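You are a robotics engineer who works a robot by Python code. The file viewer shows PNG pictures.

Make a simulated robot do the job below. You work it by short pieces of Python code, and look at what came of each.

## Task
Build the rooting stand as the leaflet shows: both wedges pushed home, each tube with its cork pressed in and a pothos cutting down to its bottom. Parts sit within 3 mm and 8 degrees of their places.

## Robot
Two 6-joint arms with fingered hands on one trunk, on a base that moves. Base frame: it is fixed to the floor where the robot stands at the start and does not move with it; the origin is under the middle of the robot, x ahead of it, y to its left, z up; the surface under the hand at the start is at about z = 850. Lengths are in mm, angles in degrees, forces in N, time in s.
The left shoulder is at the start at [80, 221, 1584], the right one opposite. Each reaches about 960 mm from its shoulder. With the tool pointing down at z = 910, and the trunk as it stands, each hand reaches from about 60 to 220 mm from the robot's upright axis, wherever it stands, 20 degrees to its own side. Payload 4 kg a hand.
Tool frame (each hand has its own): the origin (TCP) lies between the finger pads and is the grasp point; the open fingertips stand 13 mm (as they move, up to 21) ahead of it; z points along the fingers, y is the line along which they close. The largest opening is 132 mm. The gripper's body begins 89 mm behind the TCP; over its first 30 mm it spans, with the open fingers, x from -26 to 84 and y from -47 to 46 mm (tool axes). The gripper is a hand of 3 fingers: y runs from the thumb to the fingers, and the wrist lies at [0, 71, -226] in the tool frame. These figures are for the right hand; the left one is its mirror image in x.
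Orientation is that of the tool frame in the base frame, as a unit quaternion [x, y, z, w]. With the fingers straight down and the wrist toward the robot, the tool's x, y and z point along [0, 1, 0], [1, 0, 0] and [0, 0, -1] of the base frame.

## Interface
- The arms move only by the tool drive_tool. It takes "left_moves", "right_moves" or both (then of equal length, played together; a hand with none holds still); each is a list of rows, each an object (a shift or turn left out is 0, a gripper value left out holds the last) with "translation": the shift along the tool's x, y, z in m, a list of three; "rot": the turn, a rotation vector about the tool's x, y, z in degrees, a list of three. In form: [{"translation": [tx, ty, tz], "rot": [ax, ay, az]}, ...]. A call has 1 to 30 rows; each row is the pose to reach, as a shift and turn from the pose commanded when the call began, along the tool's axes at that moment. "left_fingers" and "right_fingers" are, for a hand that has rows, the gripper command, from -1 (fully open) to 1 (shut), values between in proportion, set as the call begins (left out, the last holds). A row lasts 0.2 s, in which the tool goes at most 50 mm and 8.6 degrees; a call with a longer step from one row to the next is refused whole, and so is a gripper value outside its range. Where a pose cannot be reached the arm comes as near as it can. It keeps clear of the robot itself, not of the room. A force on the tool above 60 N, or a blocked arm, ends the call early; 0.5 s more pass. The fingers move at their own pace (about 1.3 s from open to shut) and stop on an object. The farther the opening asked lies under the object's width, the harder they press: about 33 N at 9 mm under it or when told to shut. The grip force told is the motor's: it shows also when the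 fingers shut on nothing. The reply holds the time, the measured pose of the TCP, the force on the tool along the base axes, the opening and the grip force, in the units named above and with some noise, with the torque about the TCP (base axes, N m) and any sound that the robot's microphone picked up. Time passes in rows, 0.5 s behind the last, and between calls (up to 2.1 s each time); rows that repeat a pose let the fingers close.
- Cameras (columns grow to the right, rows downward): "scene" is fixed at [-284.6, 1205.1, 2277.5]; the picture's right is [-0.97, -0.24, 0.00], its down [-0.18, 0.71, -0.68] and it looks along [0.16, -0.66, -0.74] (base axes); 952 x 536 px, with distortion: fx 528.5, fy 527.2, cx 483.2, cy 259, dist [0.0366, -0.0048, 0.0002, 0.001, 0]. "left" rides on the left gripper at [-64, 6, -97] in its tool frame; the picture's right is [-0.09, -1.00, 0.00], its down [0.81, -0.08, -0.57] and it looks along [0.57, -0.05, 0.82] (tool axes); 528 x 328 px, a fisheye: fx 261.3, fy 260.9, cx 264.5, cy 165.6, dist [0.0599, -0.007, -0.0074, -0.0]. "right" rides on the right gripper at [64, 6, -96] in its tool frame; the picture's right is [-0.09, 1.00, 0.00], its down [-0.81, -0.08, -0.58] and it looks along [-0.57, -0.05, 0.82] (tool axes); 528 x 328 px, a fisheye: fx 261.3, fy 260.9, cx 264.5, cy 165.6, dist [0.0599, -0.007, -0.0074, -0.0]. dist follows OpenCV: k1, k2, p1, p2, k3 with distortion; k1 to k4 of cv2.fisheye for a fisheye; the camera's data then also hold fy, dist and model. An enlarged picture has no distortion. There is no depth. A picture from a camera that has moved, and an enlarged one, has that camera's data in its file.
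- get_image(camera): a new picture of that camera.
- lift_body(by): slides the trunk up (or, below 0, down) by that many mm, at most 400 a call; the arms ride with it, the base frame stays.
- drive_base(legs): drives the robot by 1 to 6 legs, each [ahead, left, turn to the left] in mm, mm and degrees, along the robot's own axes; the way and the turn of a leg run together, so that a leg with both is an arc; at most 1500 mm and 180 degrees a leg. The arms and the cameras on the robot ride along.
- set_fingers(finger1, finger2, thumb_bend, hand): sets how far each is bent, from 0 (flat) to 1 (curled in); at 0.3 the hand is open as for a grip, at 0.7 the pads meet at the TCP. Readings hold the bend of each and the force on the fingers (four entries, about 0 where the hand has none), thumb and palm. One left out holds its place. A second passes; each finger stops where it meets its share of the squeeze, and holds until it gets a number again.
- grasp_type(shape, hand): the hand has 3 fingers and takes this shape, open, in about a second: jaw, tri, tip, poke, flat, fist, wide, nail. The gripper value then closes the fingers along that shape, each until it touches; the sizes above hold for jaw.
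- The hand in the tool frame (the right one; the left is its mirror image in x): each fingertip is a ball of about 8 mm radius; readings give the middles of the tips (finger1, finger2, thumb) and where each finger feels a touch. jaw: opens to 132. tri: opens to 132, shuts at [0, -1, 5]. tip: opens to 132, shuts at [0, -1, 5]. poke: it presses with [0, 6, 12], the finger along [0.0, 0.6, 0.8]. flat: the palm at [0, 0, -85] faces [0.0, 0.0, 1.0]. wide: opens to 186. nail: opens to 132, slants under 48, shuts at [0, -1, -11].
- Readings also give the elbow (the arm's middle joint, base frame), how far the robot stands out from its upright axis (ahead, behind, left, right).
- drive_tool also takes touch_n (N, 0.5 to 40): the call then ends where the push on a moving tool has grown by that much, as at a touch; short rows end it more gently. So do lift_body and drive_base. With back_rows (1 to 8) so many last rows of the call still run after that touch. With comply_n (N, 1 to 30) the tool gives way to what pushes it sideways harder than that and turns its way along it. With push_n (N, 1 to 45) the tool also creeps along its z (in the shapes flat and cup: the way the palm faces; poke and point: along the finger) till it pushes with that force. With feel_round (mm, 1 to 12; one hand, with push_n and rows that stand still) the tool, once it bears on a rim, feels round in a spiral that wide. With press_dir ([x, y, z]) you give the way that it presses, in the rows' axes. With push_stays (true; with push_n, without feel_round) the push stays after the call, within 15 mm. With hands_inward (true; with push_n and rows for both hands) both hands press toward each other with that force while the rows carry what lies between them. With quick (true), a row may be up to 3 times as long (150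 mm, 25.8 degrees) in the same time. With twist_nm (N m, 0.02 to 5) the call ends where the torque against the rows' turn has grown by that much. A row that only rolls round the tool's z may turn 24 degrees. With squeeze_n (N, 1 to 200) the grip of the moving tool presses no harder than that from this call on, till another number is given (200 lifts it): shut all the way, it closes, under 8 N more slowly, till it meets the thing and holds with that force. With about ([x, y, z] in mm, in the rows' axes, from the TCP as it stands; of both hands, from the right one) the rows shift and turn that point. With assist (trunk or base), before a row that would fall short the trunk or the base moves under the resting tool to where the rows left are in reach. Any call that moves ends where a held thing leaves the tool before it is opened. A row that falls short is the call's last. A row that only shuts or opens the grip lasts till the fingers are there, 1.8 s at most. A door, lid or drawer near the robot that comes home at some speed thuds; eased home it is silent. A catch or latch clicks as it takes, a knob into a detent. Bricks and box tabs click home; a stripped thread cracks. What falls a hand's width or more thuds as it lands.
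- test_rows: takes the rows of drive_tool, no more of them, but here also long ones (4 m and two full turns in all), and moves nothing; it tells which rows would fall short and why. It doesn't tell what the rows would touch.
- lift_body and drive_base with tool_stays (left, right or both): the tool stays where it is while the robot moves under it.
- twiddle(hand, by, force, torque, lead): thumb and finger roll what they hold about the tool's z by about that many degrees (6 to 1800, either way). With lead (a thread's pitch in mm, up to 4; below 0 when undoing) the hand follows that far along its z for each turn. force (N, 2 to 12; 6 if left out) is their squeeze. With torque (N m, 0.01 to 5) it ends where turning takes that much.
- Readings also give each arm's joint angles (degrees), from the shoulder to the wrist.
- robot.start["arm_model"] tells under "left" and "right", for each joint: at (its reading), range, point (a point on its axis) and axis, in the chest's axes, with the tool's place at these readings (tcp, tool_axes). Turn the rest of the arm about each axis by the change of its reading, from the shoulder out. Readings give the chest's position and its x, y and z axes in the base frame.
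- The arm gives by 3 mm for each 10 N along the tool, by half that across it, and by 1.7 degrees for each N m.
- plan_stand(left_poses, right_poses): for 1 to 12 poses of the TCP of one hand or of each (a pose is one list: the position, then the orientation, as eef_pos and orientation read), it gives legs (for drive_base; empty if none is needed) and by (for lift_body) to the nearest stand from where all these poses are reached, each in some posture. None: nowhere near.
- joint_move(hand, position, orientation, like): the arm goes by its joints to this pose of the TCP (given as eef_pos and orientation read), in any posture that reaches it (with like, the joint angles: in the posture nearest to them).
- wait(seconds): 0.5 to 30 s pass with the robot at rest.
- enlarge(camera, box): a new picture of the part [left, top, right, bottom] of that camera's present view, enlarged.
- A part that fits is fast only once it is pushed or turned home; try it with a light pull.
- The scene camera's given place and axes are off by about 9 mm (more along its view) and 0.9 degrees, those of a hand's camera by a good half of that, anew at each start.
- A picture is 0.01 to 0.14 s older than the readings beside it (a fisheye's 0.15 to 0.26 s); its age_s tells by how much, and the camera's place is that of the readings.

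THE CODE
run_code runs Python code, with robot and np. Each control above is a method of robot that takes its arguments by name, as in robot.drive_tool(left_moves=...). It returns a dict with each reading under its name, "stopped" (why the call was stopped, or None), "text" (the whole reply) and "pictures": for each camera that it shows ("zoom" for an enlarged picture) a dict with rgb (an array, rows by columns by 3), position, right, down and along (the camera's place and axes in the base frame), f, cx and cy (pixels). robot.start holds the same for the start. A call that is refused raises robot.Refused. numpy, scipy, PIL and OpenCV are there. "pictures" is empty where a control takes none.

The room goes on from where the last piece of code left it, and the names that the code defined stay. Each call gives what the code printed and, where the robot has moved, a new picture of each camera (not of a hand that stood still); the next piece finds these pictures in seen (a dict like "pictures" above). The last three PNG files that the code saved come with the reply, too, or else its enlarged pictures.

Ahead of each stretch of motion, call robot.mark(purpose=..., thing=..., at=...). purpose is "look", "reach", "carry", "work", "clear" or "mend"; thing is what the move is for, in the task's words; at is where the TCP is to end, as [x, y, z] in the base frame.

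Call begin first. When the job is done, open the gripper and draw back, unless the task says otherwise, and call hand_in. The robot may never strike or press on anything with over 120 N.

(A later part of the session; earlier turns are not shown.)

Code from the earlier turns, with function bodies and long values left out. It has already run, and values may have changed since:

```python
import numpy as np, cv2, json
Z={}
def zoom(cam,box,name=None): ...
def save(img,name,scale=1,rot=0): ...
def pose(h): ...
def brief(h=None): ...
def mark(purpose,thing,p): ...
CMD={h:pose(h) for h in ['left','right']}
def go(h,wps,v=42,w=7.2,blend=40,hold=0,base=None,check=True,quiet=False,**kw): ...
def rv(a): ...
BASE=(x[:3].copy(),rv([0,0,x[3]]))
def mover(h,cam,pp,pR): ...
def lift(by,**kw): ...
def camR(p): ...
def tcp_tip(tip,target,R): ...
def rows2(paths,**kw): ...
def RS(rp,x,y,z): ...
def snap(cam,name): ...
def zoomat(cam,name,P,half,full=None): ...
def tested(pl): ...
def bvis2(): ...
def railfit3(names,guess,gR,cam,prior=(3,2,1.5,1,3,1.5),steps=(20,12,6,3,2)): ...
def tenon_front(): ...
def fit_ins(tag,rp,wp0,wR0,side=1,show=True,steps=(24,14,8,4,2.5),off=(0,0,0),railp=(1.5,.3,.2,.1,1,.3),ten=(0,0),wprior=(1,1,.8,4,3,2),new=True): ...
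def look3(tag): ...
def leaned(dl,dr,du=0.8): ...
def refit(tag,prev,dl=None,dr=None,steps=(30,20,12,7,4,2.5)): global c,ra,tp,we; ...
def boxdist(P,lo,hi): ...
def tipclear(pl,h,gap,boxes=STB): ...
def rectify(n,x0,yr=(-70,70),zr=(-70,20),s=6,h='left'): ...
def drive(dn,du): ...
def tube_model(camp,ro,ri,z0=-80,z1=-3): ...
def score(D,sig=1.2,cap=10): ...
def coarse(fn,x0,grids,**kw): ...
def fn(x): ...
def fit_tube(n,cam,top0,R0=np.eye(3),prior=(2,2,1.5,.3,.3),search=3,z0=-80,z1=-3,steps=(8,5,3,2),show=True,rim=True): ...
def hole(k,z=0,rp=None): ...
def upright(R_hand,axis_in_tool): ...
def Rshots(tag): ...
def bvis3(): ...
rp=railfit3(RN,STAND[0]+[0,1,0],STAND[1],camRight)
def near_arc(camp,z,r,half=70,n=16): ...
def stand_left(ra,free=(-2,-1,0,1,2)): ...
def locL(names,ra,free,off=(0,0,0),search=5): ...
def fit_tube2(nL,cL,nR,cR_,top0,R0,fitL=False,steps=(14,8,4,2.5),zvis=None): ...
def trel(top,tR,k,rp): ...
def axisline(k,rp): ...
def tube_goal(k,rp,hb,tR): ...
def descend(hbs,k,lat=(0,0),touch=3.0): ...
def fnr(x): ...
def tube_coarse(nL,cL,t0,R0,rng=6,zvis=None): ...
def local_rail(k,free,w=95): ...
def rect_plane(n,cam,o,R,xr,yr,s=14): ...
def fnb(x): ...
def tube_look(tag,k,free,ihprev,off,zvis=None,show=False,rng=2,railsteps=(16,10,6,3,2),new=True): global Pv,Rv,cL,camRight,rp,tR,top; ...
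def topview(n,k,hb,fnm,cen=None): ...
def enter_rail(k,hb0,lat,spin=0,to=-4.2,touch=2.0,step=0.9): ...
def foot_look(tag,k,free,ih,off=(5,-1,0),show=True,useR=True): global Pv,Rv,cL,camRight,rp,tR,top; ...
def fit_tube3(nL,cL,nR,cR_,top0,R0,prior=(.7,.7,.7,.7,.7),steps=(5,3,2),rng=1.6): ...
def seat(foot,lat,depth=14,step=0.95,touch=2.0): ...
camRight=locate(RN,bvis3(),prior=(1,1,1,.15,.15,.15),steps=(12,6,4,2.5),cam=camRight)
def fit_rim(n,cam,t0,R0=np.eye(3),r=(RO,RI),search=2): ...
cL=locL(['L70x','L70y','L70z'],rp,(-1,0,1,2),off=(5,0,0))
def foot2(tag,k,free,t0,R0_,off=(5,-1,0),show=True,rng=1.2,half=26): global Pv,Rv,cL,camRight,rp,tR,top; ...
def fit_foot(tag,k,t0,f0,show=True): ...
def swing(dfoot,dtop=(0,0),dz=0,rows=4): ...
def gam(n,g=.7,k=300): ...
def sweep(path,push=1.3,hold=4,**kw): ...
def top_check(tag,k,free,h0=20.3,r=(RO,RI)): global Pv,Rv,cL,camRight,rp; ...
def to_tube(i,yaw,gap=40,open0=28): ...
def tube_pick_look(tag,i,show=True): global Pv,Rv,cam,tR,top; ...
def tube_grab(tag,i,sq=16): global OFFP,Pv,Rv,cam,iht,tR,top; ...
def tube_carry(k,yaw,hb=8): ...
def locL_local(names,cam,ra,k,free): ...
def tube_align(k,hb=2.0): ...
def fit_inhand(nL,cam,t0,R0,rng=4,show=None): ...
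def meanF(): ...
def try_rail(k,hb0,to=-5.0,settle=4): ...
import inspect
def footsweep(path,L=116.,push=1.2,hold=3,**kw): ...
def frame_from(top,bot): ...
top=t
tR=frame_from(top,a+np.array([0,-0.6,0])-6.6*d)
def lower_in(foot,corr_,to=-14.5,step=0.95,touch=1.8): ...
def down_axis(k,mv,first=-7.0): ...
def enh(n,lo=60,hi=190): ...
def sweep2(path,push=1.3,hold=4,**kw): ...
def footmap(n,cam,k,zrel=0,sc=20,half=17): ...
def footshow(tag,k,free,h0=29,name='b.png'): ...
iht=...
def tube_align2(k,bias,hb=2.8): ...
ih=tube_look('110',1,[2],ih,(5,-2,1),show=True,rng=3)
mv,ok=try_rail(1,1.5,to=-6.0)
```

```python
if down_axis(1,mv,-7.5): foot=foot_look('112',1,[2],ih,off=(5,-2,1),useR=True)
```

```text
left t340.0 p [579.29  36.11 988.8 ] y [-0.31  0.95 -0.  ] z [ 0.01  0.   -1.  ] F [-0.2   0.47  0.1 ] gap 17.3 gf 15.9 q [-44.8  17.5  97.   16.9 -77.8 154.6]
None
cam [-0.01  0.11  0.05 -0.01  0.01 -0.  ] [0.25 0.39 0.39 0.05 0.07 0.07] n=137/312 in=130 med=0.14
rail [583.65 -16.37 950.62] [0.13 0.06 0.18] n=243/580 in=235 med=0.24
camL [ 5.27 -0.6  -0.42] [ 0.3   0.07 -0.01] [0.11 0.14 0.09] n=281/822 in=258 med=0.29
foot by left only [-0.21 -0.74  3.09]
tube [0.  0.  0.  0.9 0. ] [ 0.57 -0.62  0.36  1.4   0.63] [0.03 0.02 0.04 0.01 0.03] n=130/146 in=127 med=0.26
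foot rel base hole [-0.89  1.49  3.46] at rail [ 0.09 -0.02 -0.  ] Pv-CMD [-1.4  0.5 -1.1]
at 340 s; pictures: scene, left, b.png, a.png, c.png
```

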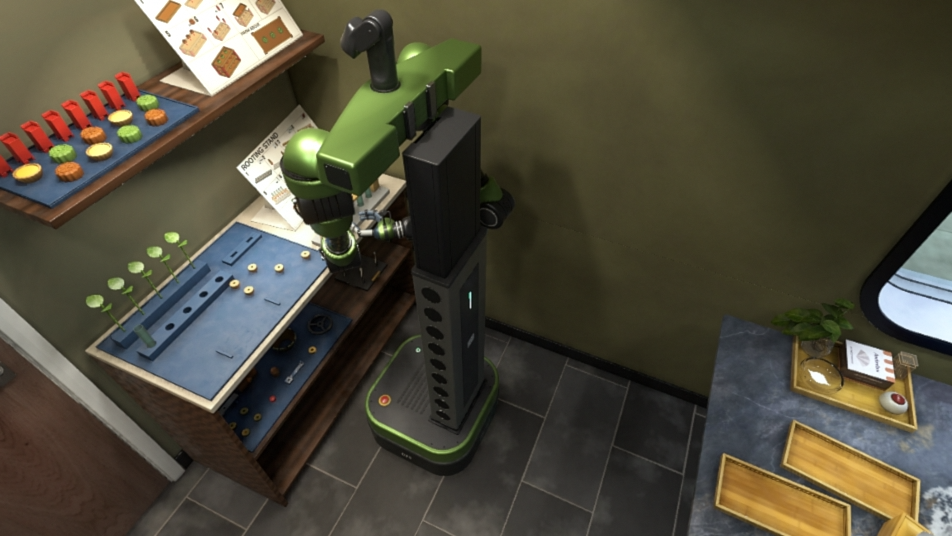

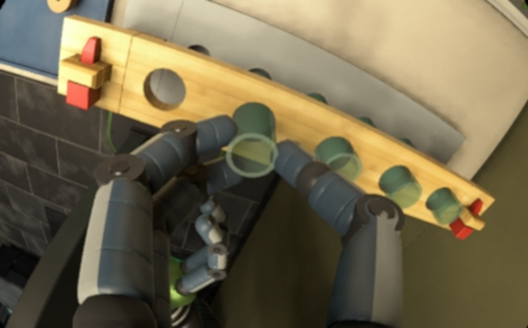

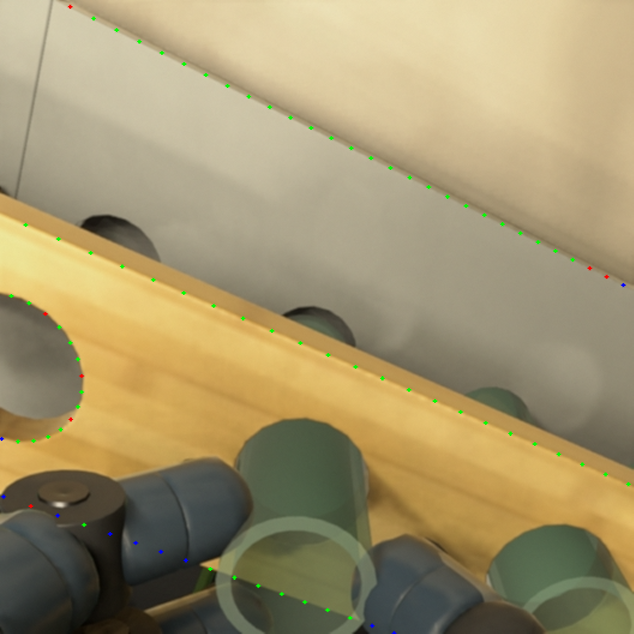

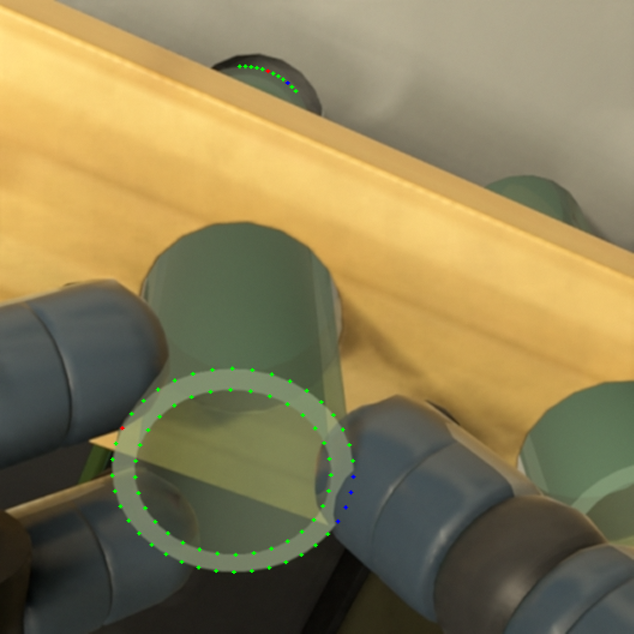

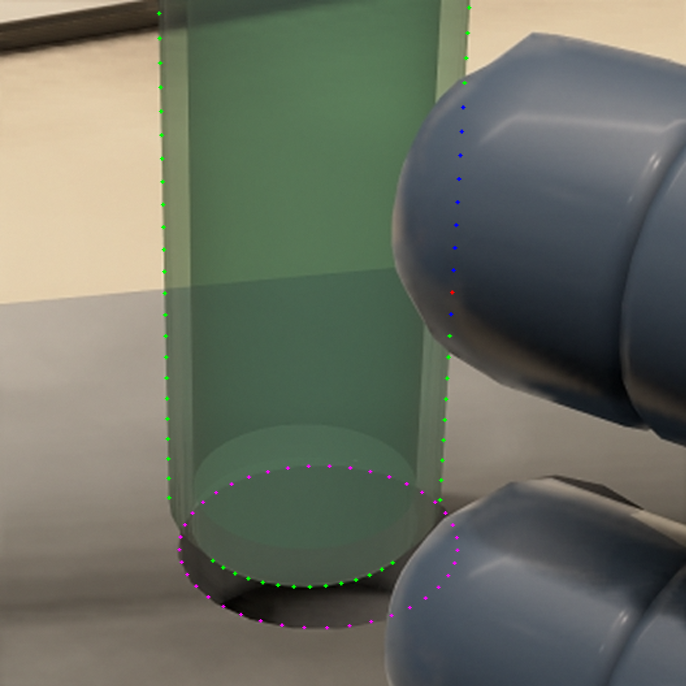

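```python
fz=lower_in(foot,(0.8,-1.4),to=-2.2)
t=footshow('113',1,[2],h0=34.2+fz);zoomat('right','R113',RS(BASE,0,56.15,3),24);save(Z['R113'],'c.png')
```

```text
left t342.2 p [576.54  37.09 981.8 ] y [-0.32  0.95 -0.03] z [ 0.03 -0.02 -1.  ] F [ 0.   -0.51  0.1 ] gap 17.4 gf 16.4 q [-44.8  16.1  97.4  17.2 -75.7 154. ]
None went [-2.75  0.98 -7.  ] foot z -3.5
cam [ 0.07 -0.13  0.02  0.01  0.01  0.01] [0.25 0.38 0.39 0.05 0.07 0.07] n=137/312 in=129 med=0.16
rail [583.67 -16.47 950.6 ] [0.13 0.08 0.17] n=245/580 in=236 med=0.25
camL [ 5.93 -0.08  1.16] [0.18 0.12 0.  ] [0.1  0.12 0.08] n=279/822 in=254 med=0.33
rim n=70/72 in=67 med=0.15
top rel rail hole [-0.83  0.28 30.3 ] foot z -3.5 in tool [-2.4  0.6 -1.6] Pv-CMD [-1.9  0.6 -1.6]
at 342 s; pictures: scene, left, a.png, b.png, c.png
```

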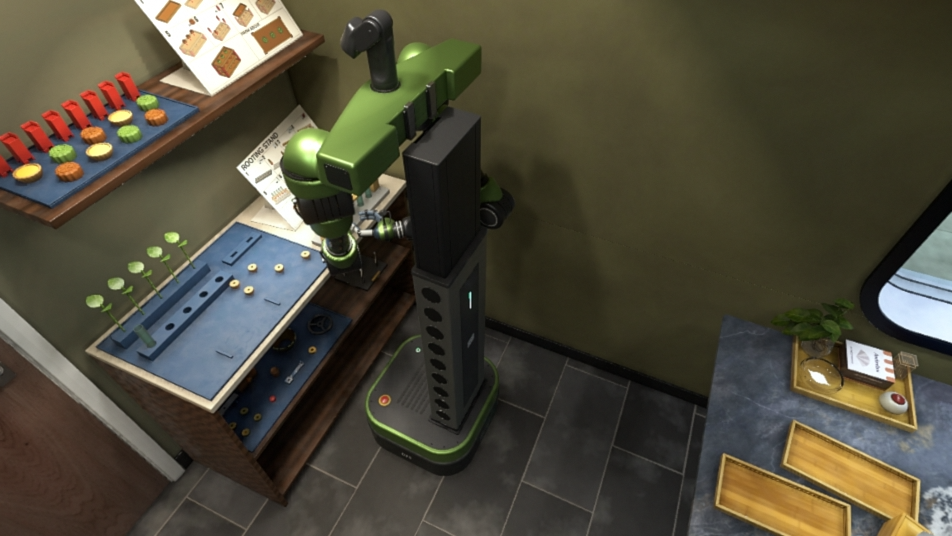

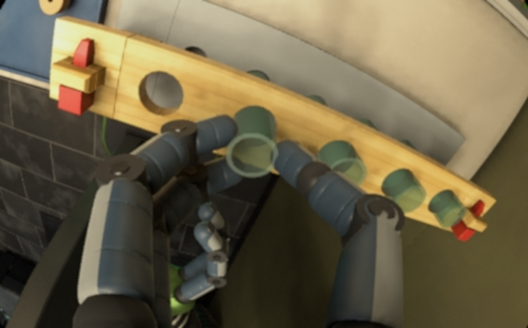

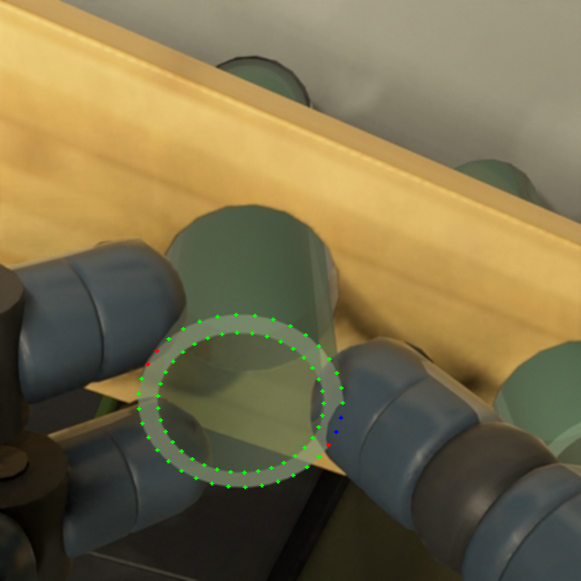

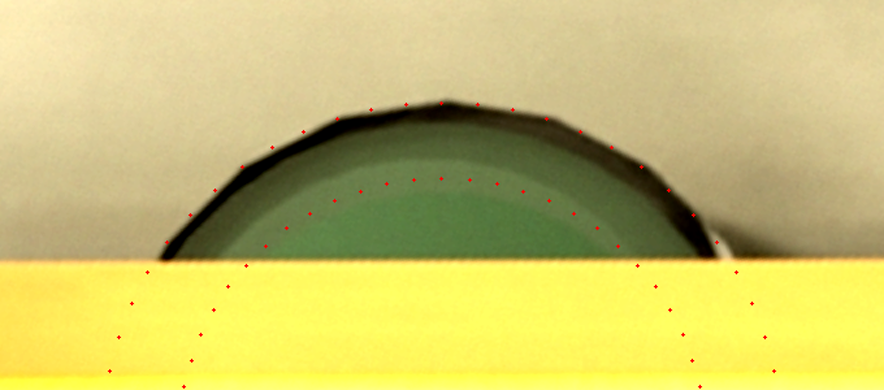

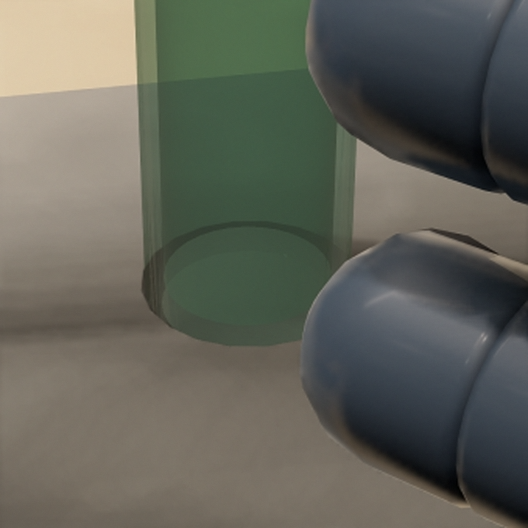

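```python
p0,R0=CMD['left'];r=rows2({'left':[(p0+[0.5,-0.4,0.5],R0)]*2})
fz=lower_in(np.array([0,0,-3.0]),(0.25,-0.15),to=-15.0);t=footshow('114',1,[2],h0=34.2+fz)
```

```text
>> ["stopped in row 7 (left hand): the force on the tool changed by as much as was asked; the commanded pose now lies on the row's line, as far along as the tool got"]
left t344.7 p [579.41  37.06 980.7 ] y [-0.32  0.95 -0.02] z [ 0.03 -0.01 -1.  ] F [ 0.1  -0.49  0.3 ] gap 17.7 gf 15.8 q [-44.7  16.3  97.   17.3 -75.6 153.9]
stopped in row 7 (left hand): the force on the tool changed by as much as was asked; the commanded pose now lies on the row's line, as far along as the tool got went [-0.08 -0.12 -1.  ] foot z -4.0
cam [-0.42  0.23  0.13 -0.   -0.01  0.01] [0.25 0.39 0.39 0.06 0.07 0.07] n=133/312 in=125 med=0.14
rail [583.63 -16.47 950.63] [0.14 0.08 0.19] n=244/580 in=233 med=0.24
camL [ 4.71 -1.71  0.4 ] [0.22 0.14 0.06] [0.1  0.13 0.09] n=277/822 in=246 med=0.30
rim n=70/72 in=67 med=0.28
top rel rail hole [-0.32  0.2  29.21] foot z -4.6 in tool [-2.4  0.9 -1.8] Pv-CMD [-1.7  0.6 -2.3]
at 345 s; pictures: scene, a.png, b.png
```

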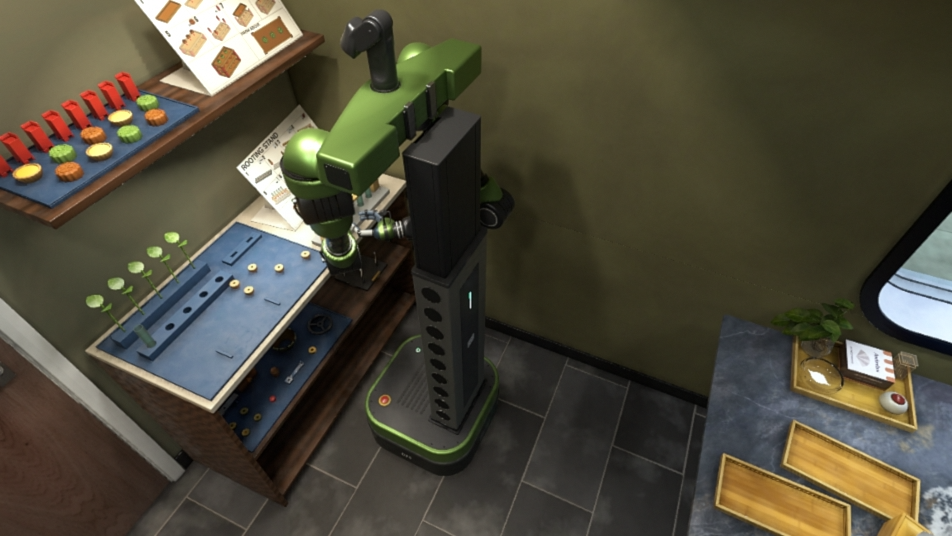

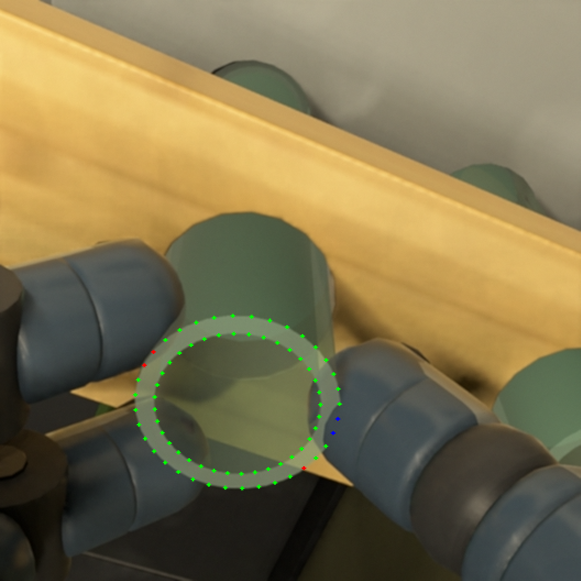

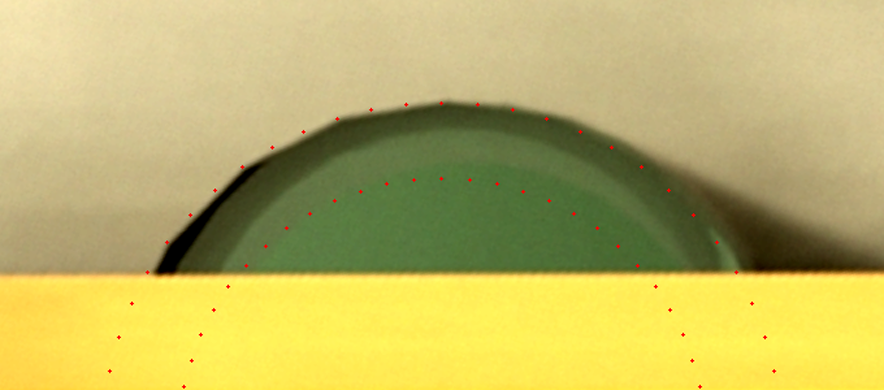

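```python
p0,R0=CMD['left'];mark('mend','tube 4',p0)
r=rows2({'left':[(p0+[-0.2,0.2,0.8],R0)]+[(p0+[-0.5,0.45,1.2],R0)]*4});print(meanF())
t=footshow('115',1,[2],h0=30.5)
```

```text
[-0.13 -0.06 -0.46]
cam [ 0.23 -0.28 -0.02  0.02  0.01  0.01] [0.25 0.39 0.39 0.06 0.07 0.07] n=137/312 in=124 med=0.14
rail [583.61 -16.52 950.66] [0.16 0.06 0.21] n=244/580 in=233 med=0.24
camL [ 5.09 -0.56  0.68] [0.24 0.17 0.04] [0.1  0.13 0.09] n=280/822 in=242 med=0.34
rim n=69/72 in=66 med=0.29
top rel rail hole [-1.22 -0.42 30.14] foot z -3.6 in tool [-2.1  0.9 -1.4] Pv-CMD [-1.9 -0.5 -2.1]
at 346 s; pictures: scene, a.png, b.png
```

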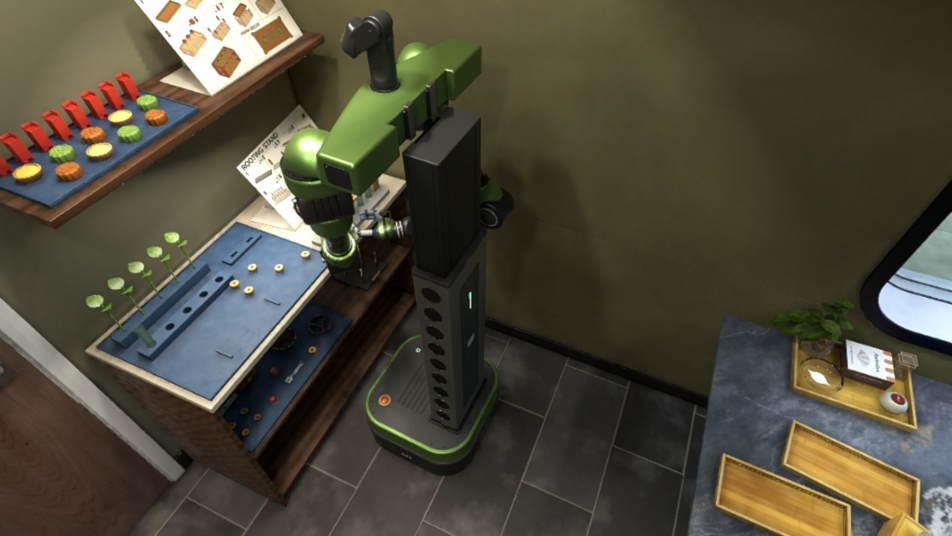

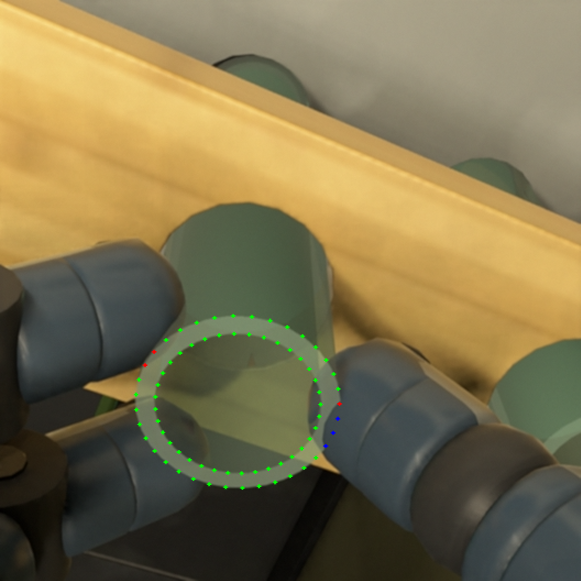

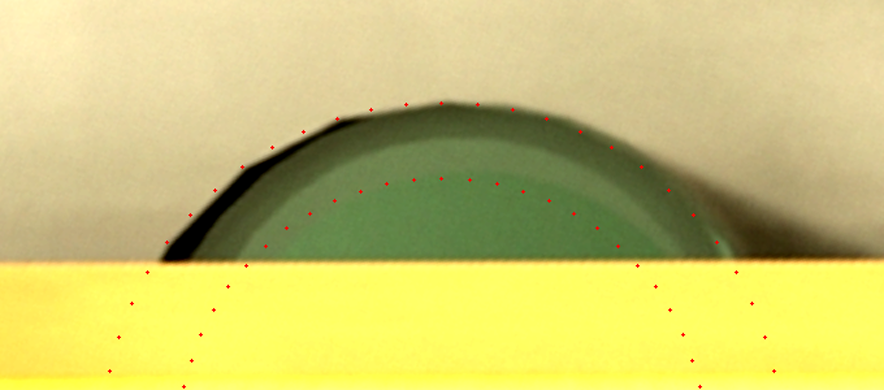

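```python
def adjust(dtop,dfoot,dz=0,hold=4):
    p0,R0=CMD['left'];dt=np.array([dtop[0],dtop[1],0.]);f=np.array([dfoot[0],dfoot[1],0.])-dt
    return rows2({'left':[(p0+dt+[0,0,dz],rv(np.degrees(np.cross([0,0,-1.],f)/116.))@R0)]*hold})
r=adjust((0.7,0.2),(-0.5,0.55),dz=0.2);print(meanF());t=footshow('116',1,[2],h0=30.5)
```

```text
[ 0.27  0.29 -0.38]
cam [ 0.01 -0.05  0.08  0.01  0.01  0.01] [0.25 0.39 0.4  0.06 0.07 0.07] n=137/312 in=122 med=0.14
rail [583.6  -16.52 950.69] [0.16 0.08 0.21] n=247/580 in=235 med=0.24
camL [ 4.58 -0.77  1.17] [0.24 0.02 0.13] [0.1  0.14 0.08] n=277/822 in=240 med=0.33
rim n=69/72 in=66 med=0.22
top rel rail hole [-0.31 -0.02 30.62] foot z -3.1 in tool [-2.3  0.9 -1.7] Pv-CMD [-1.9 -0.3 -2.1]
at 347 s; pictures: scene, a.png, b.png
```

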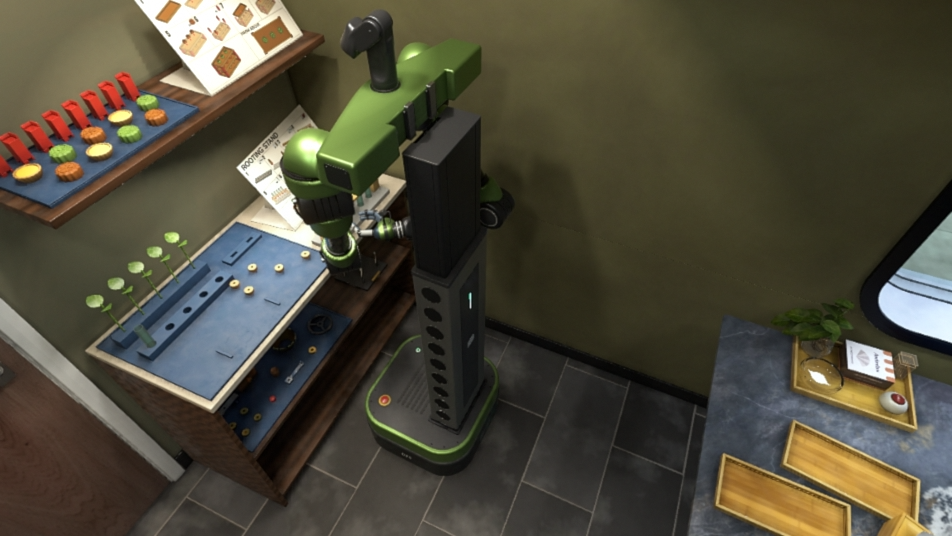

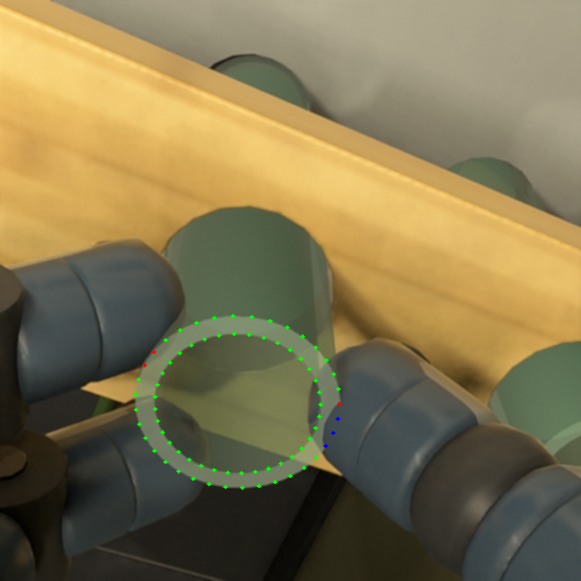

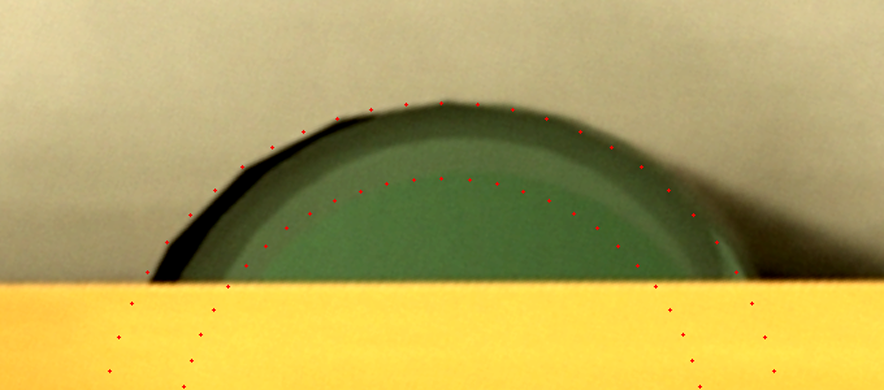

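```python
r=adjust((0.0,0.0),(-0.6,0.7),dz=0);print(meanF());t=footshow('117',1,[2],h0=30.5)
```

```text
[ 0.53  0.16 -0.64]
cam [ 0.11 -0.02 -0.14 -0.01  0.   -0.01] [0.25 0.39 0.4  0.06 0.07 0.07] n=132/312 in=125 med=0.16
rail [583.63 -16.47 950.63] [0.15 0.07 0.2 ] n=244/580 in=233 med=0.23
camL [ 4.39 -1.58 -0.54] [0.25 0.11 0.12] [0.11 0.13 0.09] n=279/822 in=236 med=0.34
rim n=70/72 in=68 med=0.23
top rel rail hole [ 0.05  0.32 29.87] foot z -3.9 in tool [-2.4  1.  -1.8] Pv-CMD [-1.5 -0.  -3. ]
at 348 s; pictures: scene, a.png, b.png
```

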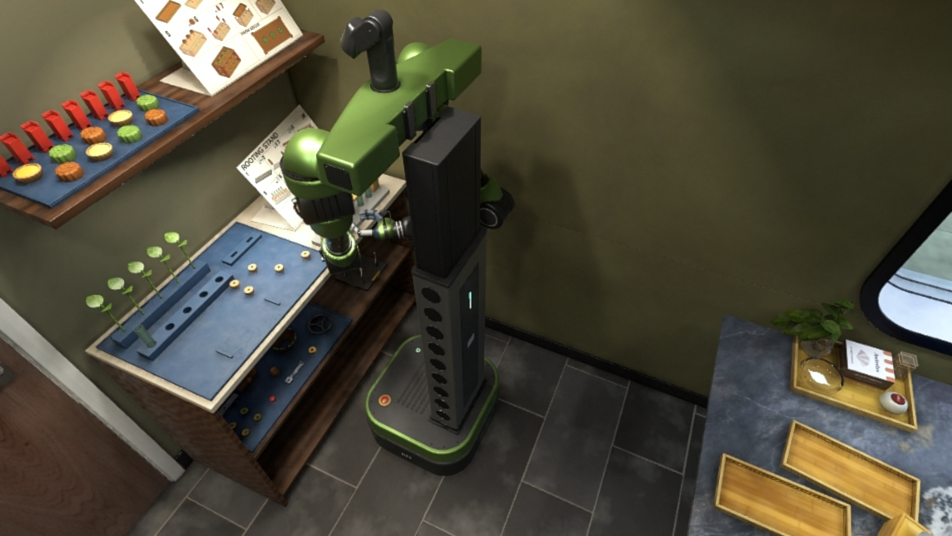

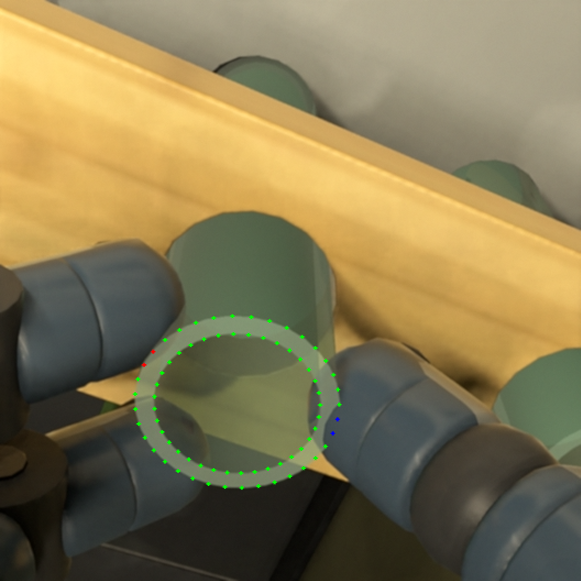

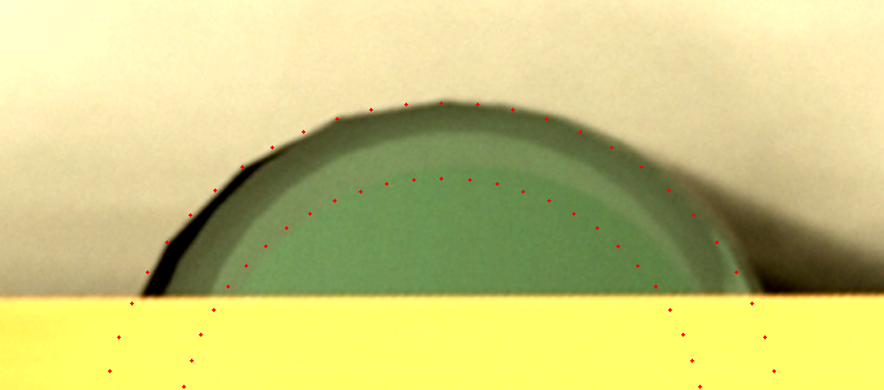

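```python
r=adjust((0.0,-0.1),(-0.6,0.6),dz=1.5,hold=5);print(meanF());t=footshow('118',1,[2],h0=31.5);zoomat('right','R118',RS(BASE,0,56.15,3),24);save(Z['R118'],'c.png')
```

```text
[-0.14  0.02 -0.5 ]
cam [-0.08 -0.    0.09  0.01 -0.    0.01] [0.25 0.39 0.4  0.06 0.07 0.07] n=134/312 in=125 med=0.14
rail [583.62 -16.53 950.67] [0.16 0.08 0.21] n=243/580 in=233 med=0.24
camL [ 4.61 -1.26 -0.59] [0.29 0.06 0.14] [0.11 0.13 0.09] n=273/822 in=238 med=0.31
rim n=70/72 in=67 med=0.19
top rel rail hole [-0.73  0.19 32.07] foot z -1.7 in tool [-2.2  1.  -1.7] Pv-CMD [-2.2 -0.1 -2.1]
at 349 s; pictures: scene, a.png, b.png, c.png
```

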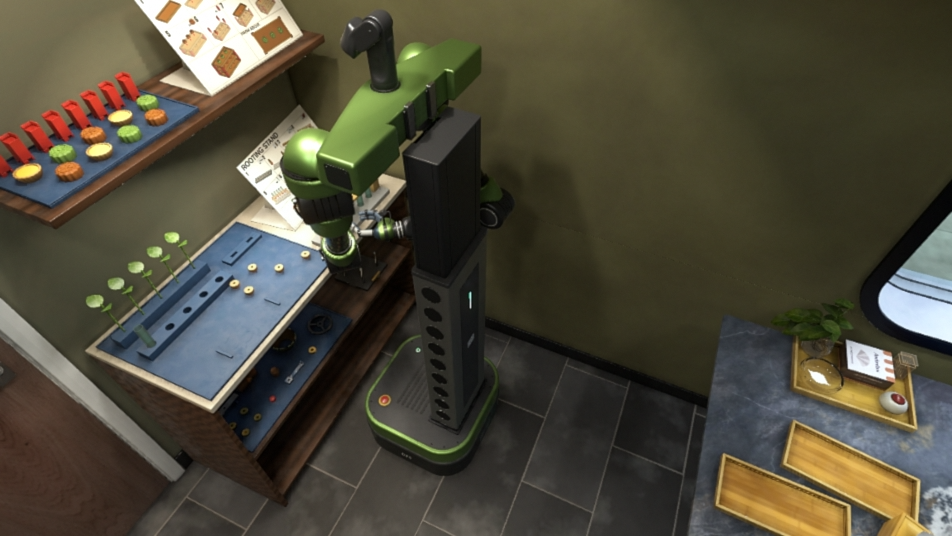

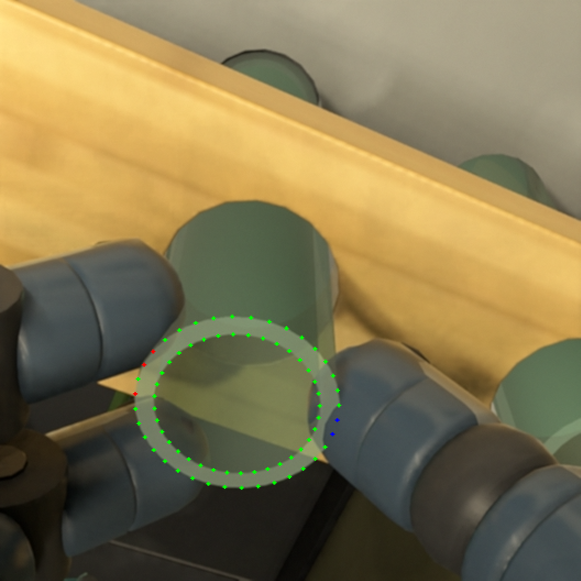

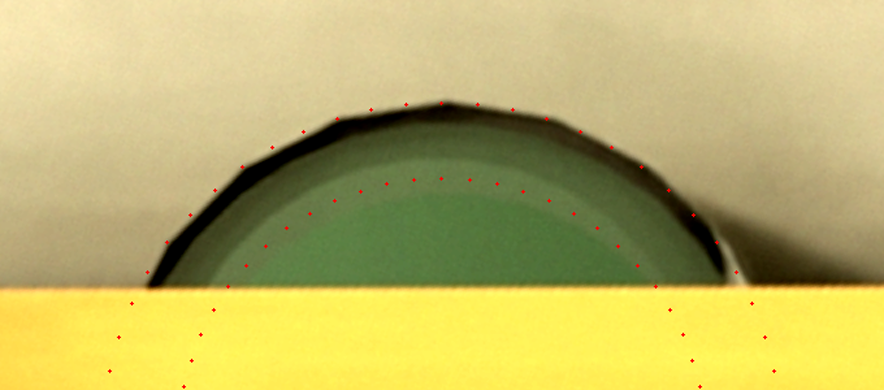

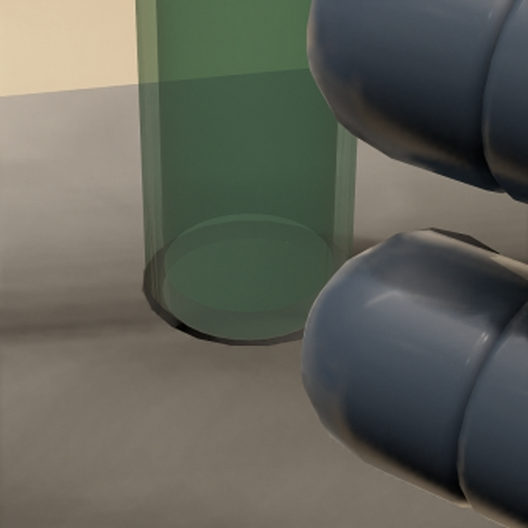

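```python
mark('carry','tube 4',hole(1,20,rp))
fz=lower_in(np.array([0,0,-1.7]),(-0.15,0.1),to=-15.0);t=footshow('119',1,[2],h0=34.2+fz)
```

```text
>> ["stopped in row 8 (left hand): the force on the tool changed by as much as was asked; the commanded pose now lies on the row's line, as far along as the tool got"]
left t350.9 p [580.6  37.7 981. ] y [-0.31  0.95 -0.  ] z [ 0.01 -0.   -1.  ] F [-0.67 -0.24  0.2 ] gap 18.2 gf 16.1 q [-44.6  17.2  96.1  17.3 -76.7 154.3]
stopped in row 8 (left hand): the force on the tool changed by as much as was asked; the commanded pose now lies on the row's line, as far along as the tool got went [ 2.22 -0.37 -2.3 ] foot z -4.0
cam [-0.21 -0.04 -0.03 -0.   -0.   -0.  ] [0.25 0.39 0.4  0.06 0.07 0.07] n=133/312 in=125 med=0.15
rail [583.62 -16.55 950.64] [0.15 0.09 0.2 ] n=244/580 in=231 med=0.24
camL [ 3.98 -1.19 -0.44] [0.24 0.07 0.01] [0.11 0.13 0.09] n=277/822 in=235 med=0.32
rim n=70/72 in=68 med=0.19
top rel rail hole [-0.45 -0.27 29.13] foot z -4.6 in tool [-2.1  0.8 -1.8] Pv-CMD [-1.9 -0.3 -3. ]
at 351 s; pictures: scene, left, a.png, b.png
```

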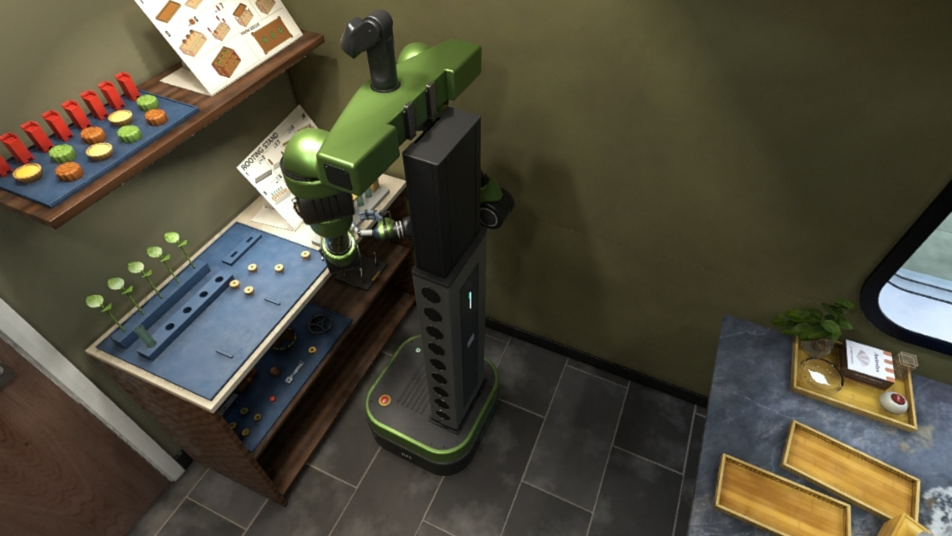

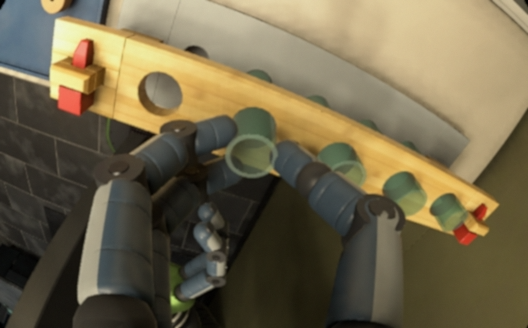

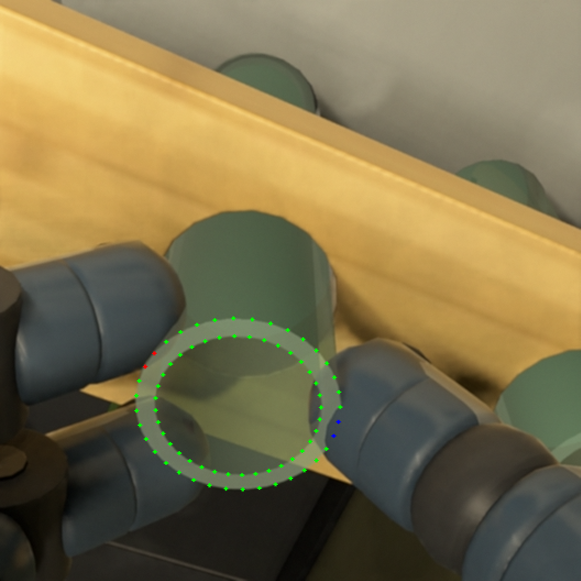

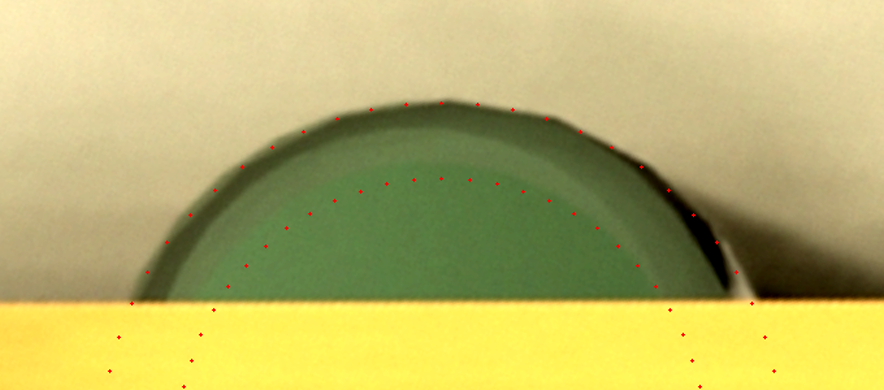

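```python
r=sweep2([(0,0,-0.3,-0.5),(0,0,-0.6,-1.0),(0,0,-0.9,-1.5),(0,0,-1.2,-2.0),(0,0,-1.2,-2.0),(0,0,-0.9,-1.3),(0,0,-0.6,-0.8)],push=1.0,hold=5)
t=footshow('120',1,[2],h0=pose('left')[0][2]-981+29.1)
```

```text
left t353.6 p [580.27  37.84 980.4 ] y [-0.32  0.95 -0.01] z [ 0.   -0.01 -1.  ] F [-0.1  -0.53  1.5 ] gap 18.6 gf 16.0 q [-44.2  16.9  96.2  18.4 -76.6 154.1]
moved [-0.3  0.1 -0.6]
cam [ 0.16 -0.03 -0.02  0.    0.    0.01] [0.25 0.39 0.4  0.06 0.07 0.07] n=134/312 in=125 med=0.15
rail [583.55 -16.32 950.66] [0.15 0.08 0.19] n=243/580 in=231 med=0.24
camL [ 3.81 -1.    1.08] [0.24 0.12 0.08] [0.1  0.13 0.09] n=275/822 in=232 med=0.29
rim n=70/72 in=68 med=0.21
top rel rail hole [-0.58  0.4  29.3 ] foot z -4.5 in tool [-2.1  0.8 -1.9] Pv-CMD [-2.4  0.3 -2.2]
at 354 s; pictures: scene, a.png, b.png
```

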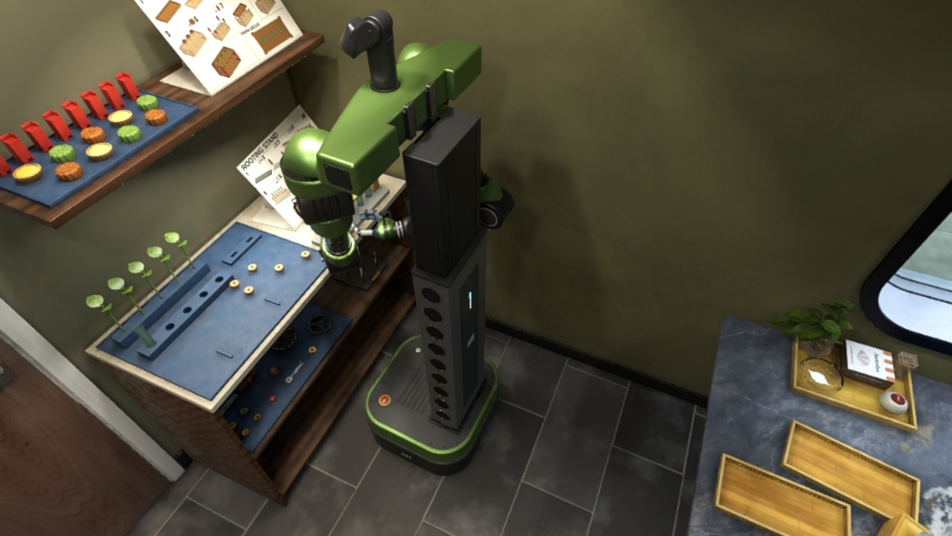

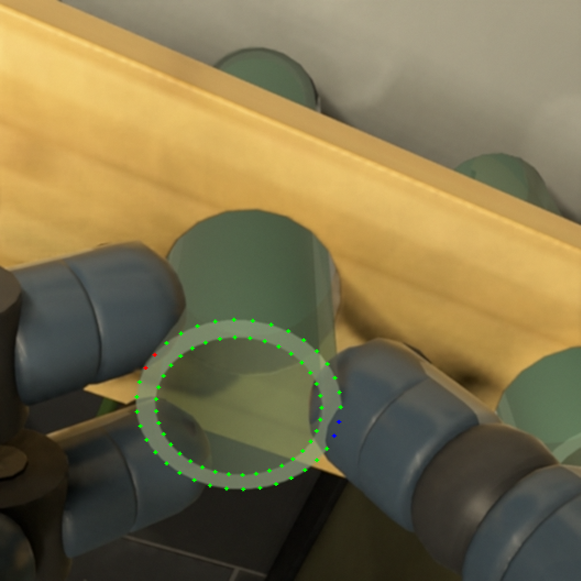

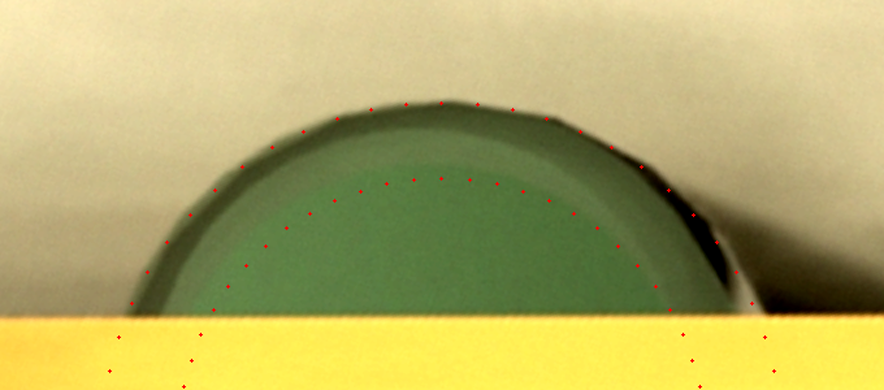

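```python
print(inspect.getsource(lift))
mark('mend','tube 4',CMD['left'][0]+[0,0,2.5]);b=pose('left')[0]
r=lift(2.5);brief('left');print((pose('left')[0]-b).round(2),CMD['left'][0],r['text'][:200])
```

```text
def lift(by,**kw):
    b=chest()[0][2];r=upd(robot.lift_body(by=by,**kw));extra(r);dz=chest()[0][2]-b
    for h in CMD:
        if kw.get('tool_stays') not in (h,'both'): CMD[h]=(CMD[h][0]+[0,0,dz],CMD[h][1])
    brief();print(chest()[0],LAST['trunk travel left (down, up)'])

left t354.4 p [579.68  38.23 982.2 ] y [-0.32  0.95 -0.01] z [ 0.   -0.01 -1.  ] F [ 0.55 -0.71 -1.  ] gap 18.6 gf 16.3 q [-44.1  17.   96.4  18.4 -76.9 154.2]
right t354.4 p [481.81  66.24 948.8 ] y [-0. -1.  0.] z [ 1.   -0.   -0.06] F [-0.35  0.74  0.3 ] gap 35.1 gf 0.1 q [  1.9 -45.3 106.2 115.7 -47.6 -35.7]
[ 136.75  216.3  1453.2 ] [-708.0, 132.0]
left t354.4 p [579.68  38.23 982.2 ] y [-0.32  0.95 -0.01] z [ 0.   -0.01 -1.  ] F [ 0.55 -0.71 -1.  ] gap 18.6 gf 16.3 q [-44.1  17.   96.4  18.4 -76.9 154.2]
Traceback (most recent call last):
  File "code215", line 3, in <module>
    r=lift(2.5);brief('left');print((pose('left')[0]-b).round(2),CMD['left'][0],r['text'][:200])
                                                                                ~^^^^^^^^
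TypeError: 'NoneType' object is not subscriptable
at 354 s; pictures: scene
```

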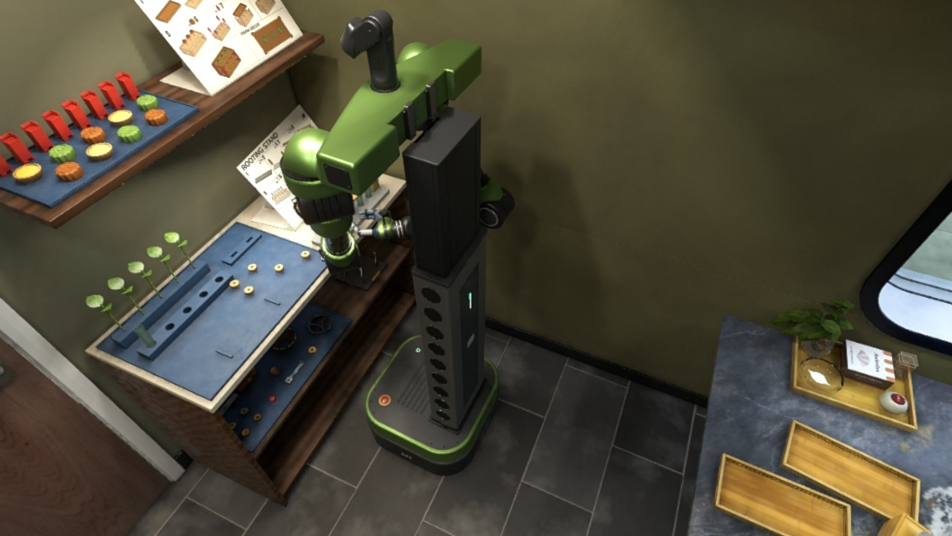

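```python
camRight=(camRight[0]+[0,0,2.5],camRight[1])
t=footshow('121',1,[2],h0=31.5);zoomat('right','R121',RS(BASE,0,56.15,3),24);save(Z['R121'],'c.png');print(camRight[0])
```

```text
cam [ 0.29  0.07 -0.77  0.01  0.01  0.01] [0.25 0.39 0.39 0.05 0.07 0.07] n=136/312 in=127 med=0.15
rail [583.6  -16.3  950.61] [0.14 0.1  0.21] n=245/580 in=235 med=0.25
camL [ 5.   -2.15 -1.09] [0.19 0.18 0.12] [0.11 0.14 0.09] n=276/822 in=233 med=0.35
rim n=70/72 in=69 med=0.12
top rel rail hole [ 0.21  0.51 30.56] foot z -3.3 in tool [-2.3  0.8 -2.1] Pv-CMD [-1.8  0.4 -1.2]
[ 386.03   66.72 1014.72]
at 354 s; pictures: a.png, b.png, c.png
```

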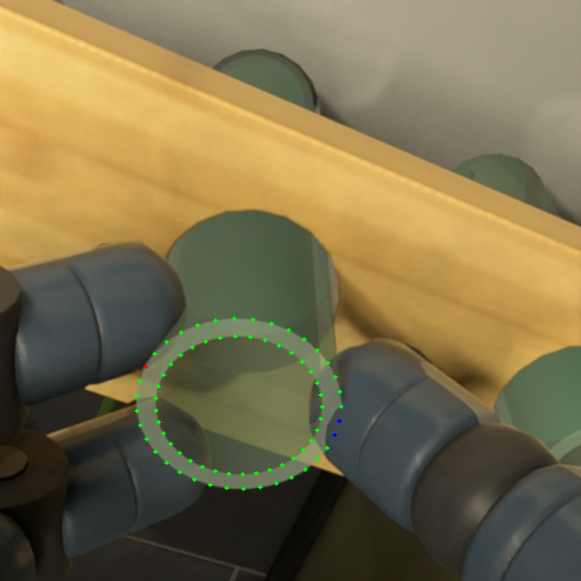

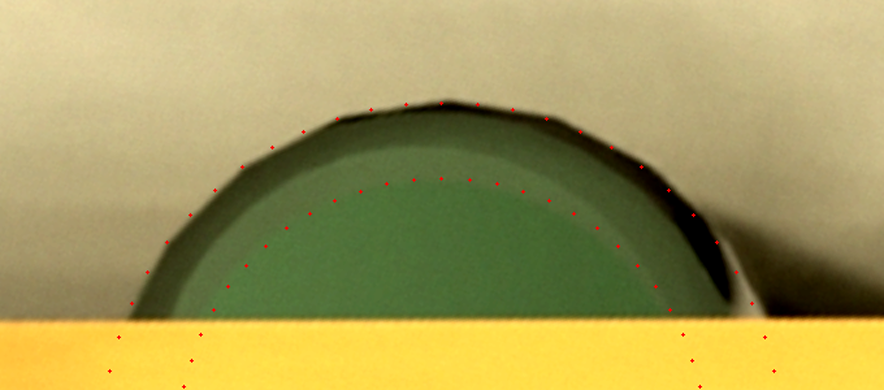

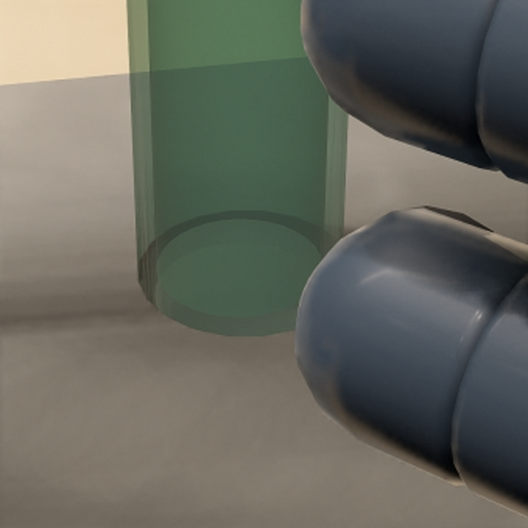

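```python
r=adjust((0.0,-0.6),(0,-0.8),dz=0.3,hold=5);t=footshow('122',1,[2],h0=31)
```

```text
cam [-0.01  0.21  0.62 -0.02 -0.06 -0.03] [0.24 0.38 0.39 0.05 0.07 0.07] n=136/312 in=128 med=0.13
rail [583.59 -16.27 950.62] [0.15 0.05 0.2 ] n=246/580 in=234 med=0.23
camL [ 4.48 -1.56  0.73] [0.17 0.08 0.1 ] [0.11 0.14 0.08] n=275/822 in=238 med=0.30
rim n=70/72 in=66 med=0.14
top rel rail hole [-0.06 -0.75 31.69] foot z -2.1 in tool [-2.2  0.7 -2. ] Pv-CMD [-1.9 -0.2 -0.2]
at 356 s; pictures: scene, a.png, b.png
```

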